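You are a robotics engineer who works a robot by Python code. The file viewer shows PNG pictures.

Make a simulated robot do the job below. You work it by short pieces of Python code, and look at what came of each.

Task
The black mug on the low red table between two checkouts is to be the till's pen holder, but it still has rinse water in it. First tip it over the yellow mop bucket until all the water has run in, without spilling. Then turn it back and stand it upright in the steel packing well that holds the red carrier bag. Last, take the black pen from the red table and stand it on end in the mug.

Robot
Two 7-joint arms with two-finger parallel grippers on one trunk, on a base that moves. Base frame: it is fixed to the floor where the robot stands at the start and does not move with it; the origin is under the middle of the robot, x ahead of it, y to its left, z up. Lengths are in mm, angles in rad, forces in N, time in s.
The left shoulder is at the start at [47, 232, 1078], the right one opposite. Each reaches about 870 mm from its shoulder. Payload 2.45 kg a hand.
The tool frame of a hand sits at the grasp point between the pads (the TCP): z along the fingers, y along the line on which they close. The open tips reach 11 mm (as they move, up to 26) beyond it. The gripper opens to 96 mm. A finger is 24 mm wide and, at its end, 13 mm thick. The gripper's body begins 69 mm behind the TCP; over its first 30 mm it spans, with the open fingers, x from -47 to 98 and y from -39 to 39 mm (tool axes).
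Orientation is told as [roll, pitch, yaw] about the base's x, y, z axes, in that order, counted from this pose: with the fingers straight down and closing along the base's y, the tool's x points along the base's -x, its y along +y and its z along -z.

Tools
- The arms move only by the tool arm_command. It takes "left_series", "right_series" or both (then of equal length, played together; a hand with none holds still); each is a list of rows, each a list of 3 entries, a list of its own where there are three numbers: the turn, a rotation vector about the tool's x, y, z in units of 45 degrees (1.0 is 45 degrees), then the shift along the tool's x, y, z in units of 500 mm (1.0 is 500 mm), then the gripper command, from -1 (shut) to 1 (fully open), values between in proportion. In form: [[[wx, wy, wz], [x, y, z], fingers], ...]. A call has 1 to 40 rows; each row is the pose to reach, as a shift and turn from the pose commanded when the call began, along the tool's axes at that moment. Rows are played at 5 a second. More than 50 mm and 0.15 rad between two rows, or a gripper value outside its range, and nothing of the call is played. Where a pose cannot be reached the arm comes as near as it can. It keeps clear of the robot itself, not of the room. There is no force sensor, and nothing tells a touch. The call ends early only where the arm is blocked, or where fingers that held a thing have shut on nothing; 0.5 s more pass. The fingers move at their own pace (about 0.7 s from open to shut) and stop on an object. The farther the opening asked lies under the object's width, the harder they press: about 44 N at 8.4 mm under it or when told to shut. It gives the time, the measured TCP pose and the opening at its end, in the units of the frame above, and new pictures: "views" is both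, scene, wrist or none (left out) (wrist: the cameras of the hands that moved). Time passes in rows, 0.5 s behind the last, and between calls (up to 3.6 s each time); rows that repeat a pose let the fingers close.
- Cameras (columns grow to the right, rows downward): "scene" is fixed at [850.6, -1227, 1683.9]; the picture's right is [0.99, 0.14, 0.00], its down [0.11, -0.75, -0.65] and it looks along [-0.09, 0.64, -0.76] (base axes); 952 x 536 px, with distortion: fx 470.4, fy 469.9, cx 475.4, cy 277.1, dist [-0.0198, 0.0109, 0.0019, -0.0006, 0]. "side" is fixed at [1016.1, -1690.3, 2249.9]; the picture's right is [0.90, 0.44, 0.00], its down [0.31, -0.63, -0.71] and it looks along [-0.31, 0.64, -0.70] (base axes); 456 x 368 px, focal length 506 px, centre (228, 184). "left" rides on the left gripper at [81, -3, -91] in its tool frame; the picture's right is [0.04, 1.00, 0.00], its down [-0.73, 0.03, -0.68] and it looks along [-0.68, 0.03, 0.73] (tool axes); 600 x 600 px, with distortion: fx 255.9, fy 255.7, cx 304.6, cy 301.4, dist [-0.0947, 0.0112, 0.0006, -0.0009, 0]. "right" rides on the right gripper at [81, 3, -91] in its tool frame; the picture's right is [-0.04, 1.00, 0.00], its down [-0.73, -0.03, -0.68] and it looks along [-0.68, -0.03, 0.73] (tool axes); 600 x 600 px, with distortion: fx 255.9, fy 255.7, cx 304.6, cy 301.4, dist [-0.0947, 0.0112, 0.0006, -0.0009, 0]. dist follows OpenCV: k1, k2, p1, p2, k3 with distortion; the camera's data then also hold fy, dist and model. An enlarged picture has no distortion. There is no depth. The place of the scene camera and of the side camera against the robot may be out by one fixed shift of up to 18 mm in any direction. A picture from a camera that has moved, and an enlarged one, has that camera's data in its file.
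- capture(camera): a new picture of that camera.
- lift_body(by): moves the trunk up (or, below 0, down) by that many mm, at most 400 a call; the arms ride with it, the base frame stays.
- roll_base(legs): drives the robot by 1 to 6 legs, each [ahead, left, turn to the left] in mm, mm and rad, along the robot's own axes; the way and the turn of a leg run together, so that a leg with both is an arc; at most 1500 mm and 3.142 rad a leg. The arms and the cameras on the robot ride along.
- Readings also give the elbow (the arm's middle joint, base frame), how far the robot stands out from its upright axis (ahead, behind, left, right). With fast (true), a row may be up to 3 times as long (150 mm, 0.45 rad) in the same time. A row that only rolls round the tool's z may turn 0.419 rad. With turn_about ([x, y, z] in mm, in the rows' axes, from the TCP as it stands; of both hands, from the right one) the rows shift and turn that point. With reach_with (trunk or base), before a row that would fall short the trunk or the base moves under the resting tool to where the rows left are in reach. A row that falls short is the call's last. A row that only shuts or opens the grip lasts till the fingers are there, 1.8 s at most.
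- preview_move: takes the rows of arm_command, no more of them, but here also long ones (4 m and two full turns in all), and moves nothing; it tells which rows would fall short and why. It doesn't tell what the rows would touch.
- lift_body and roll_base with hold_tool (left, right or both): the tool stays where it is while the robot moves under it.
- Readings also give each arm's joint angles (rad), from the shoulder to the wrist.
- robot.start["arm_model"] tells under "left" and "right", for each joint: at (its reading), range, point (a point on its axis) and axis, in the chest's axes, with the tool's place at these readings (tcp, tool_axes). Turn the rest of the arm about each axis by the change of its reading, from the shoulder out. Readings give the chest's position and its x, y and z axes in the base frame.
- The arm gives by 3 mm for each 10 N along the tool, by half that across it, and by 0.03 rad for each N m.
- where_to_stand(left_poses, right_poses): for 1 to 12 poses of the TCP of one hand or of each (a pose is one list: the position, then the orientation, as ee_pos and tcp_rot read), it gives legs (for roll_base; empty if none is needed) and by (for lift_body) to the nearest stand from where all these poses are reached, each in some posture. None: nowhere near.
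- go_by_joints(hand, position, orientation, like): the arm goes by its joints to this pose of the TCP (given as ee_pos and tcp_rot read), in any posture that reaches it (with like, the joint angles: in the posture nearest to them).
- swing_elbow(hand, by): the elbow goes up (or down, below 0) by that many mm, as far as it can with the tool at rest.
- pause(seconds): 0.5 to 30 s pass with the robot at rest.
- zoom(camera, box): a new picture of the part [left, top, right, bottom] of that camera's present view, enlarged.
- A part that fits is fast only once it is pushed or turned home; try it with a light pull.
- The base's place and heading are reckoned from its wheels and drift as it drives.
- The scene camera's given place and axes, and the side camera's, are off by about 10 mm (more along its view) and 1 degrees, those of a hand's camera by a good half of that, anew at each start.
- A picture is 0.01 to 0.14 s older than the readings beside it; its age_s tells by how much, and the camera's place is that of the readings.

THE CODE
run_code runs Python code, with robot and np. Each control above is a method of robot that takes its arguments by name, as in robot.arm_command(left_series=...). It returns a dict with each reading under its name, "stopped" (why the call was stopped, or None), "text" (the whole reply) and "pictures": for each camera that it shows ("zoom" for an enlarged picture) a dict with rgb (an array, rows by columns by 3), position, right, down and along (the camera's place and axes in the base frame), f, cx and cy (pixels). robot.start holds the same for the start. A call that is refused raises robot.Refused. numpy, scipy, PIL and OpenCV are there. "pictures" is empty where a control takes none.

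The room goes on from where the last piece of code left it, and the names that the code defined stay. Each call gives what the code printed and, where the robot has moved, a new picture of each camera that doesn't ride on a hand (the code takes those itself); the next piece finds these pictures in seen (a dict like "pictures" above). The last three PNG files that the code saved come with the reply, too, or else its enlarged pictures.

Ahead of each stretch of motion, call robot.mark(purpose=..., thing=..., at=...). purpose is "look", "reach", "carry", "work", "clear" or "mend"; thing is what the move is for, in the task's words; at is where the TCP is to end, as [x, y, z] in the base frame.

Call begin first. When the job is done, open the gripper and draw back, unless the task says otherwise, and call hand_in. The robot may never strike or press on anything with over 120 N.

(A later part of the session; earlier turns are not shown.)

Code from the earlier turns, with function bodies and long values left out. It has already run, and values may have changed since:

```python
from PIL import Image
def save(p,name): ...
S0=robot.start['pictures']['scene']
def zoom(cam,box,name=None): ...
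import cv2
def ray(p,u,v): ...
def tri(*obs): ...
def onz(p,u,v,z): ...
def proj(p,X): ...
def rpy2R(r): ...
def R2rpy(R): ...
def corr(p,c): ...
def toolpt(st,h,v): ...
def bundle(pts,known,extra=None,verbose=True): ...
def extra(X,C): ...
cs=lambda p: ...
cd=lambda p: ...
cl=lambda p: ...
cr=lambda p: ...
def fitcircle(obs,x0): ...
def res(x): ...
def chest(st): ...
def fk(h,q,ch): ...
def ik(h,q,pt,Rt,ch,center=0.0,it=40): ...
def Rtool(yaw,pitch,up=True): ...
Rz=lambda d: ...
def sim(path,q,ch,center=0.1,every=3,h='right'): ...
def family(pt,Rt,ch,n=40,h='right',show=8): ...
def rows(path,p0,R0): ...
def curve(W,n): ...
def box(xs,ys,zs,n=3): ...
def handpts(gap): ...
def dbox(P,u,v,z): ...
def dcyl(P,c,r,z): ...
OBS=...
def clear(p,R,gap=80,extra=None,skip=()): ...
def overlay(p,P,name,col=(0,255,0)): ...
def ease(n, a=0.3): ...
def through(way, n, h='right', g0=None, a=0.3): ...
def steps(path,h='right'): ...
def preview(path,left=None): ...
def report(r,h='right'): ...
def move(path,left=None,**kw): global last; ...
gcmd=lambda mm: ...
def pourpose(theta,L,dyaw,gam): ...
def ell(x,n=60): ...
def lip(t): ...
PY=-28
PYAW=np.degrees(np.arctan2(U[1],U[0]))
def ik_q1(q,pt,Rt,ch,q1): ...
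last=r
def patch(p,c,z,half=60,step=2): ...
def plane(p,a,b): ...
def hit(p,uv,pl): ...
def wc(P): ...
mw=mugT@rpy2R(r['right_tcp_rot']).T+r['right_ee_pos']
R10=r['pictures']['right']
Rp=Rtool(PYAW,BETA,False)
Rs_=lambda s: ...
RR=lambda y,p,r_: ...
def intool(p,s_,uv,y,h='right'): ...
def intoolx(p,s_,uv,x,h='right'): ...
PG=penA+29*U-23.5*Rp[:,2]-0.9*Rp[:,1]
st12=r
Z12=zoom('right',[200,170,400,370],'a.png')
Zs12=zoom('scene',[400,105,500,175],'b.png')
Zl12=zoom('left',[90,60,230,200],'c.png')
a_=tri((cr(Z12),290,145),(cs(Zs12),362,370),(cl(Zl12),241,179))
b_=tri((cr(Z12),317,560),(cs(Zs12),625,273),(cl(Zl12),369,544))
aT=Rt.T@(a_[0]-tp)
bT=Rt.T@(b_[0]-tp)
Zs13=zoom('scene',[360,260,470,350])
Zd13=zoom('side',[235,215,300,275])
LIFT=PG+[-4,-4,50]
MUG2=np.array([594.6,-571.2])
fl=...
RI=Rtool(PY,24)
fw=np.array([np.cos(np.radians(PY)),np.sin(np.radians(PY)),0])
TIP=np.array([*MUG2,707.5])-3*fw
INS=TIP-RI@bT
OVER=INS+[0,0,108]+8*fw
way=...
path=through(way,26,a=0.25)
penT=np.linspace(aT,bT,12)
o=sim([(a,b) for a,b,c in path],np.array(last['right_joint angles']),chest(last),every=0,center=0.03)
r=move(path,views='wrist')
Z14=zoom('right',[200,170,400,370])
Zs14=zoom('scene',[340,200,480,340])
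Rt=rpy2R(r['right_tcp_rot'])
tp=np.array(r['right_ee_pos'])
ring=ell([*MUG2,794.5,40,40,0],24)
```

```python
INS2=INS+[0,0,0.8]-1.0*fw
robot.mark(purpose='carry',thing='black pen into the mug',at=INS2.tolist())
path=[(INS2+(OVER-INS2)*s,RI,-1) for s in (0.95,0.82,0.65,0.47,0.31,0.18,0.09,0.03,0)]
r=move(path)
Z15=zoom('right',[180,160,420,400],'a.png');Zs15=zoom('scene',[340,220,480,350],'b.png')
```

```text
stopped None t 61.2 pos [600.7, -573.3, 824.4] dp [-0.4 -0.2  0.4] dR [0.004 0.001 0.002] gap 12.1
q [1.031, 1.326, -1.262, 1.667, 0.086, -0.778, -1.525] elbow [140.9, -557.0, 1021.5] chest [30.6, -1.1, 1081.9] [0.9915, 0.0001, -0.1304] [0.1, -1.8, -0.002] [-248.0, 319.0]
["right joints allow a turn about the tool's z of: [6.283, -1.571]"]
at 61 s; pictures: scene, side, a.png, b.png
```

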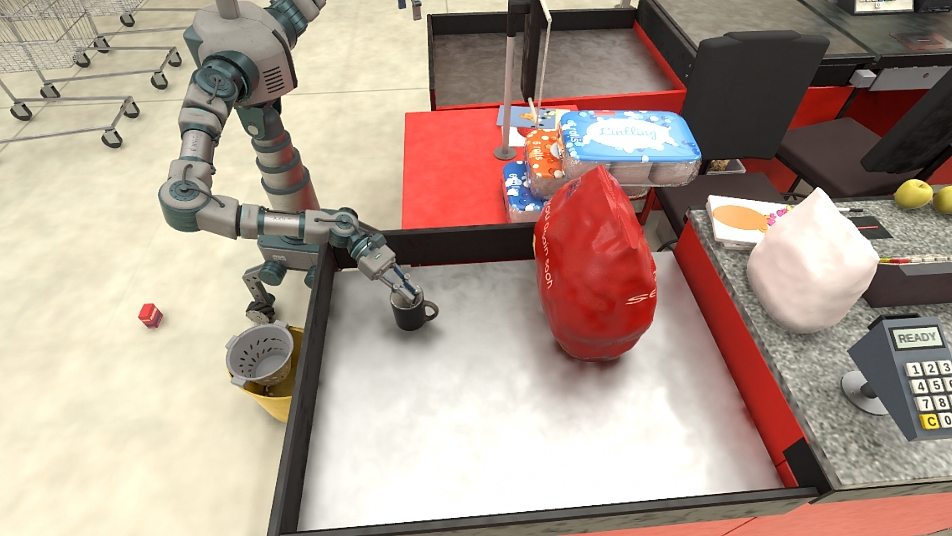

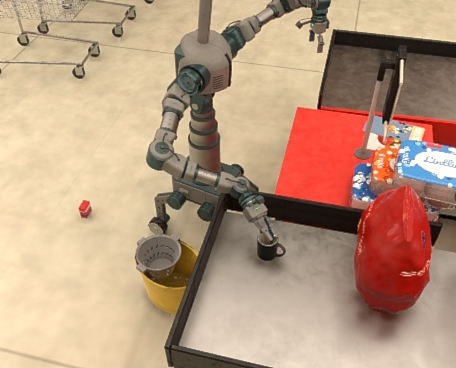

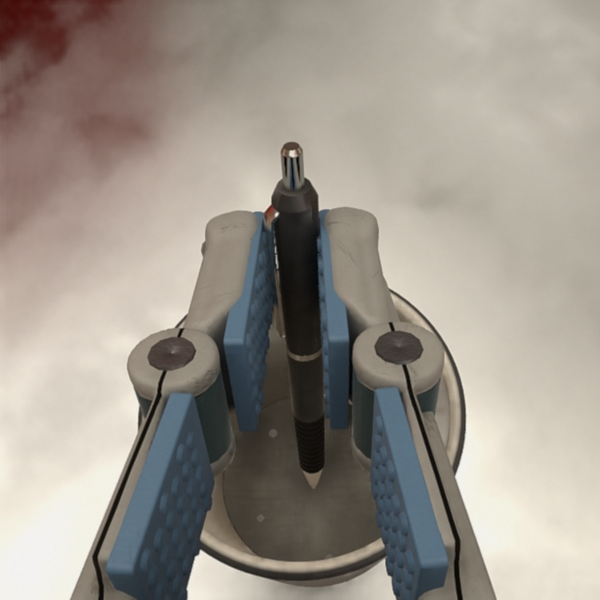

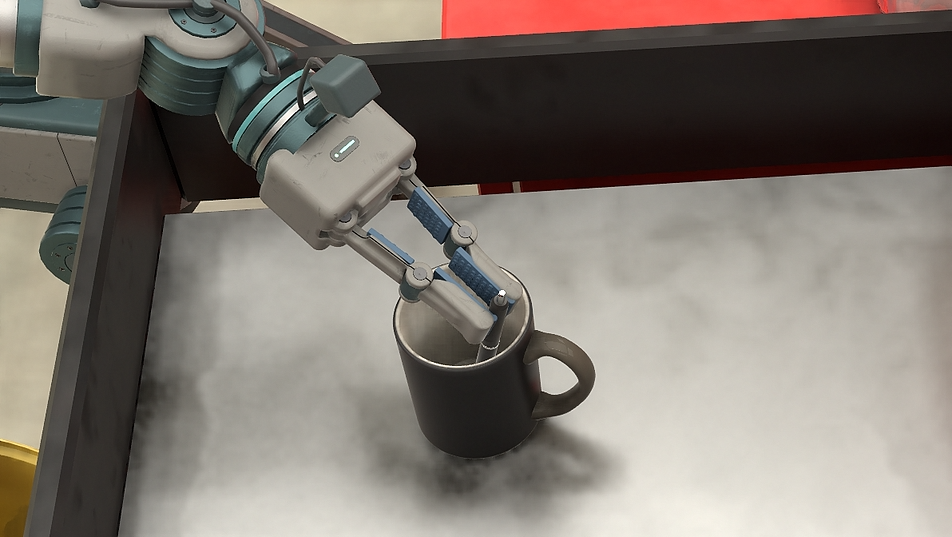

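```python
END=INS2-95*RI[:,2]+[0,0,85]
robot.mark(purpose='clear',thing='black pen',at=END.tolist())
path=[(INS2,RI,gcmd(12)),(INS2,RI,gcmd(24)),(INS2,RI,gcmd(44))]+through([(INS2-40*RI[:,2]+[0,0,15],RI,gcmd(70)),(END,RI,1)],9,g0=gcmd(44),a=0.4)
print(steps(path))
r=move(path,views='wrist');save(r['pictures']['right'],'a.png')
Zs16=zoom('scene',[360,260,470,350],'b.png');Zd16=zoom('side',[235,205,305,275],'c.png')
```

```text
(np.float64(24.0), np.float64(0.0))
stopped None t 64.5 pos [525.1, -530.4, 949.3] dp [0.6 2.  1.7] dR [-0.004  0.001  0.002] gap 94.1
q [1.115, 1.595, -1.136, 2.124, 0.339, -1.018, -1.676] elbow [69.7, -574.9, 1080.5] chest [30.1, -1.0, 1081.9] [0.9915, 0.0001, -0.13] [0.1, -1.8, -0.002] [-248.0, 319.0]
["right joints allow a turn about the tool's z of: [4.538, -1.222]"]
at 65 s; pictures: scene, side, a.png, b.png, c.png
```

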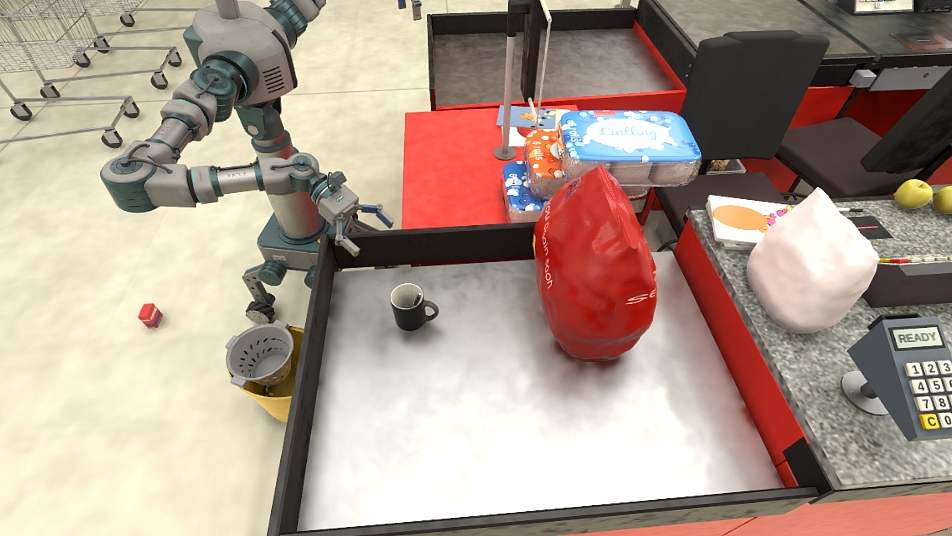

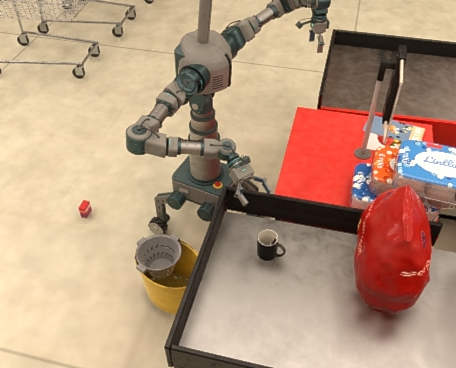

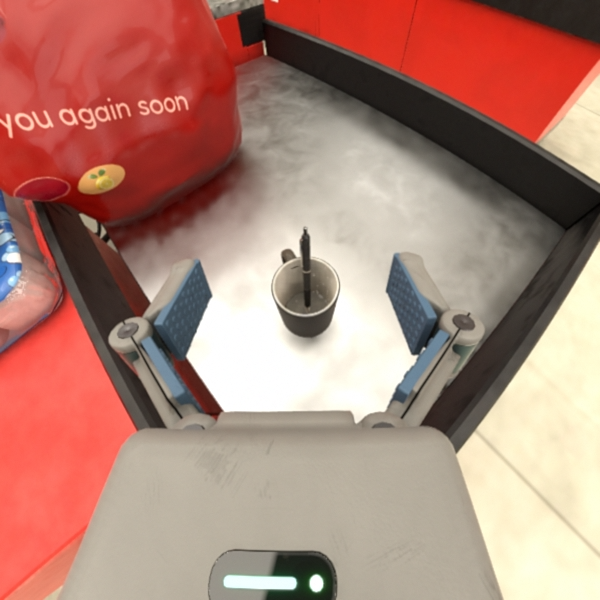

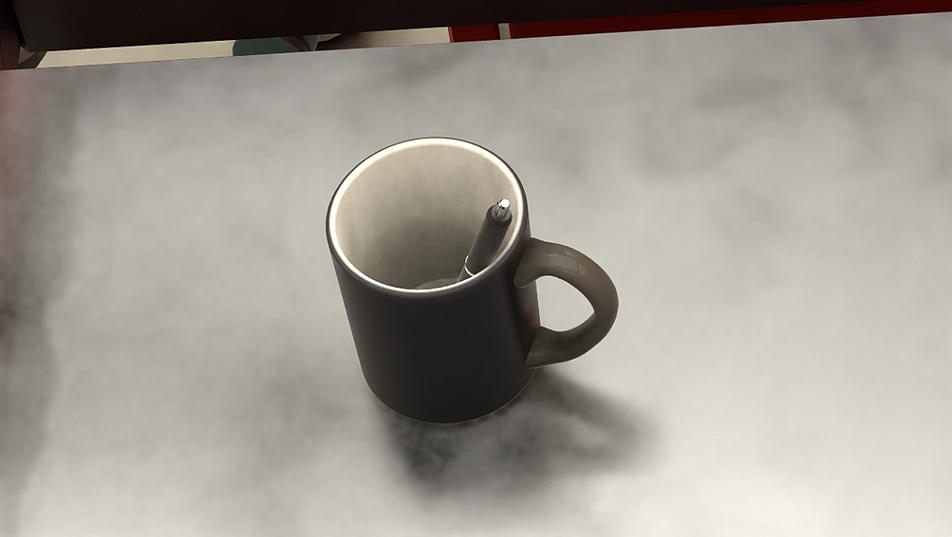

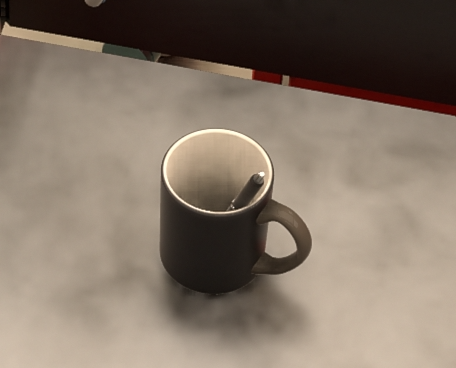

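```python
Z17=zoom('right',[245,215,370,345],'a.png');Zs17=zoom('scene',[200,305,340,435],'b.png')
top=tri((cs(Zs16),504,204),(cd(Zd16),261,174),(cr(r['pictures']['right']),305,227));print(top,'lean',np.degrees(np.arccos((top[0][2]-707)/141.5)))
S=robot.capture(camera='scene')['pictures']['scene']
df=np.abs(cv2.GaussianBlur(np.asarray(S['rgb'],float),(0,0),1)-cv2.GaussianBlur(np.asarray(S0['rgb'],float),(0,0),1)).max(2)
Image.fromarray(np.clip(df*4,0,255).astype(np.uint8)).save('c.png')
```

```text
(array([ 635.745, -595.4  ,  840.515]), [1.0, 1.0, 0.0]) lean 19.339974215851583
at 65 s; pictures: a.png, b.png, c.png
```

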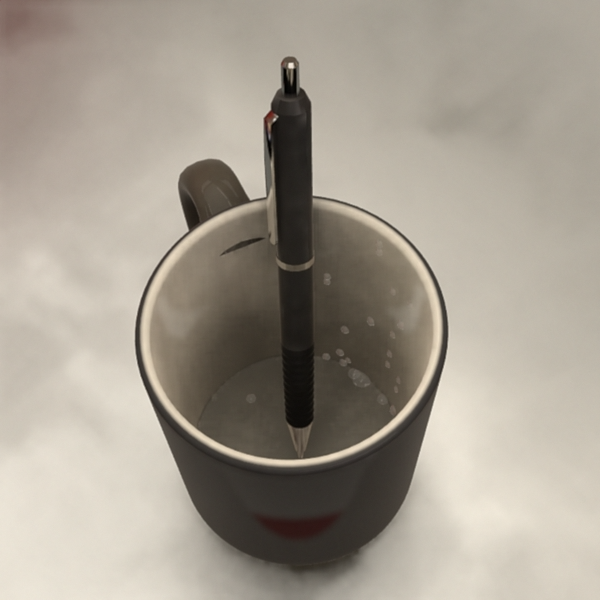

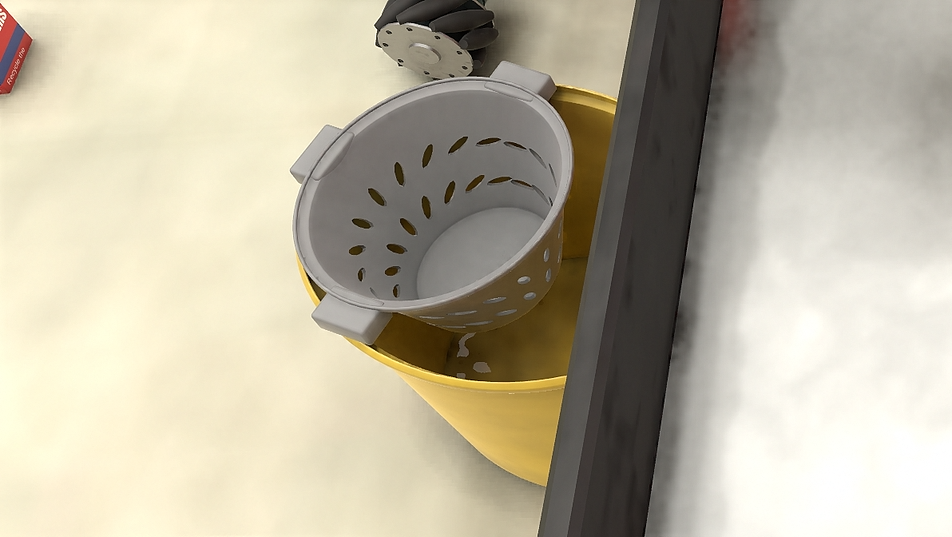

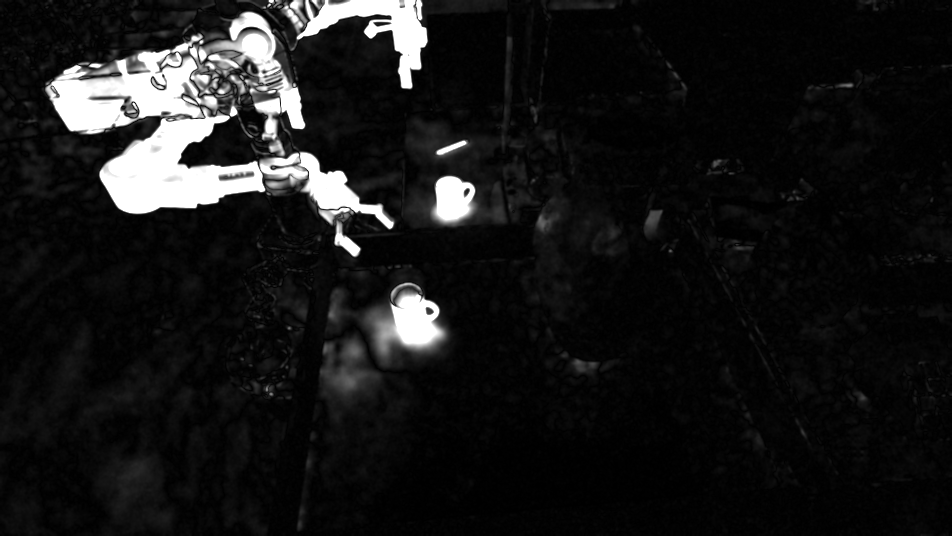

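Request:
hand_in()

```text
Handed in.
```

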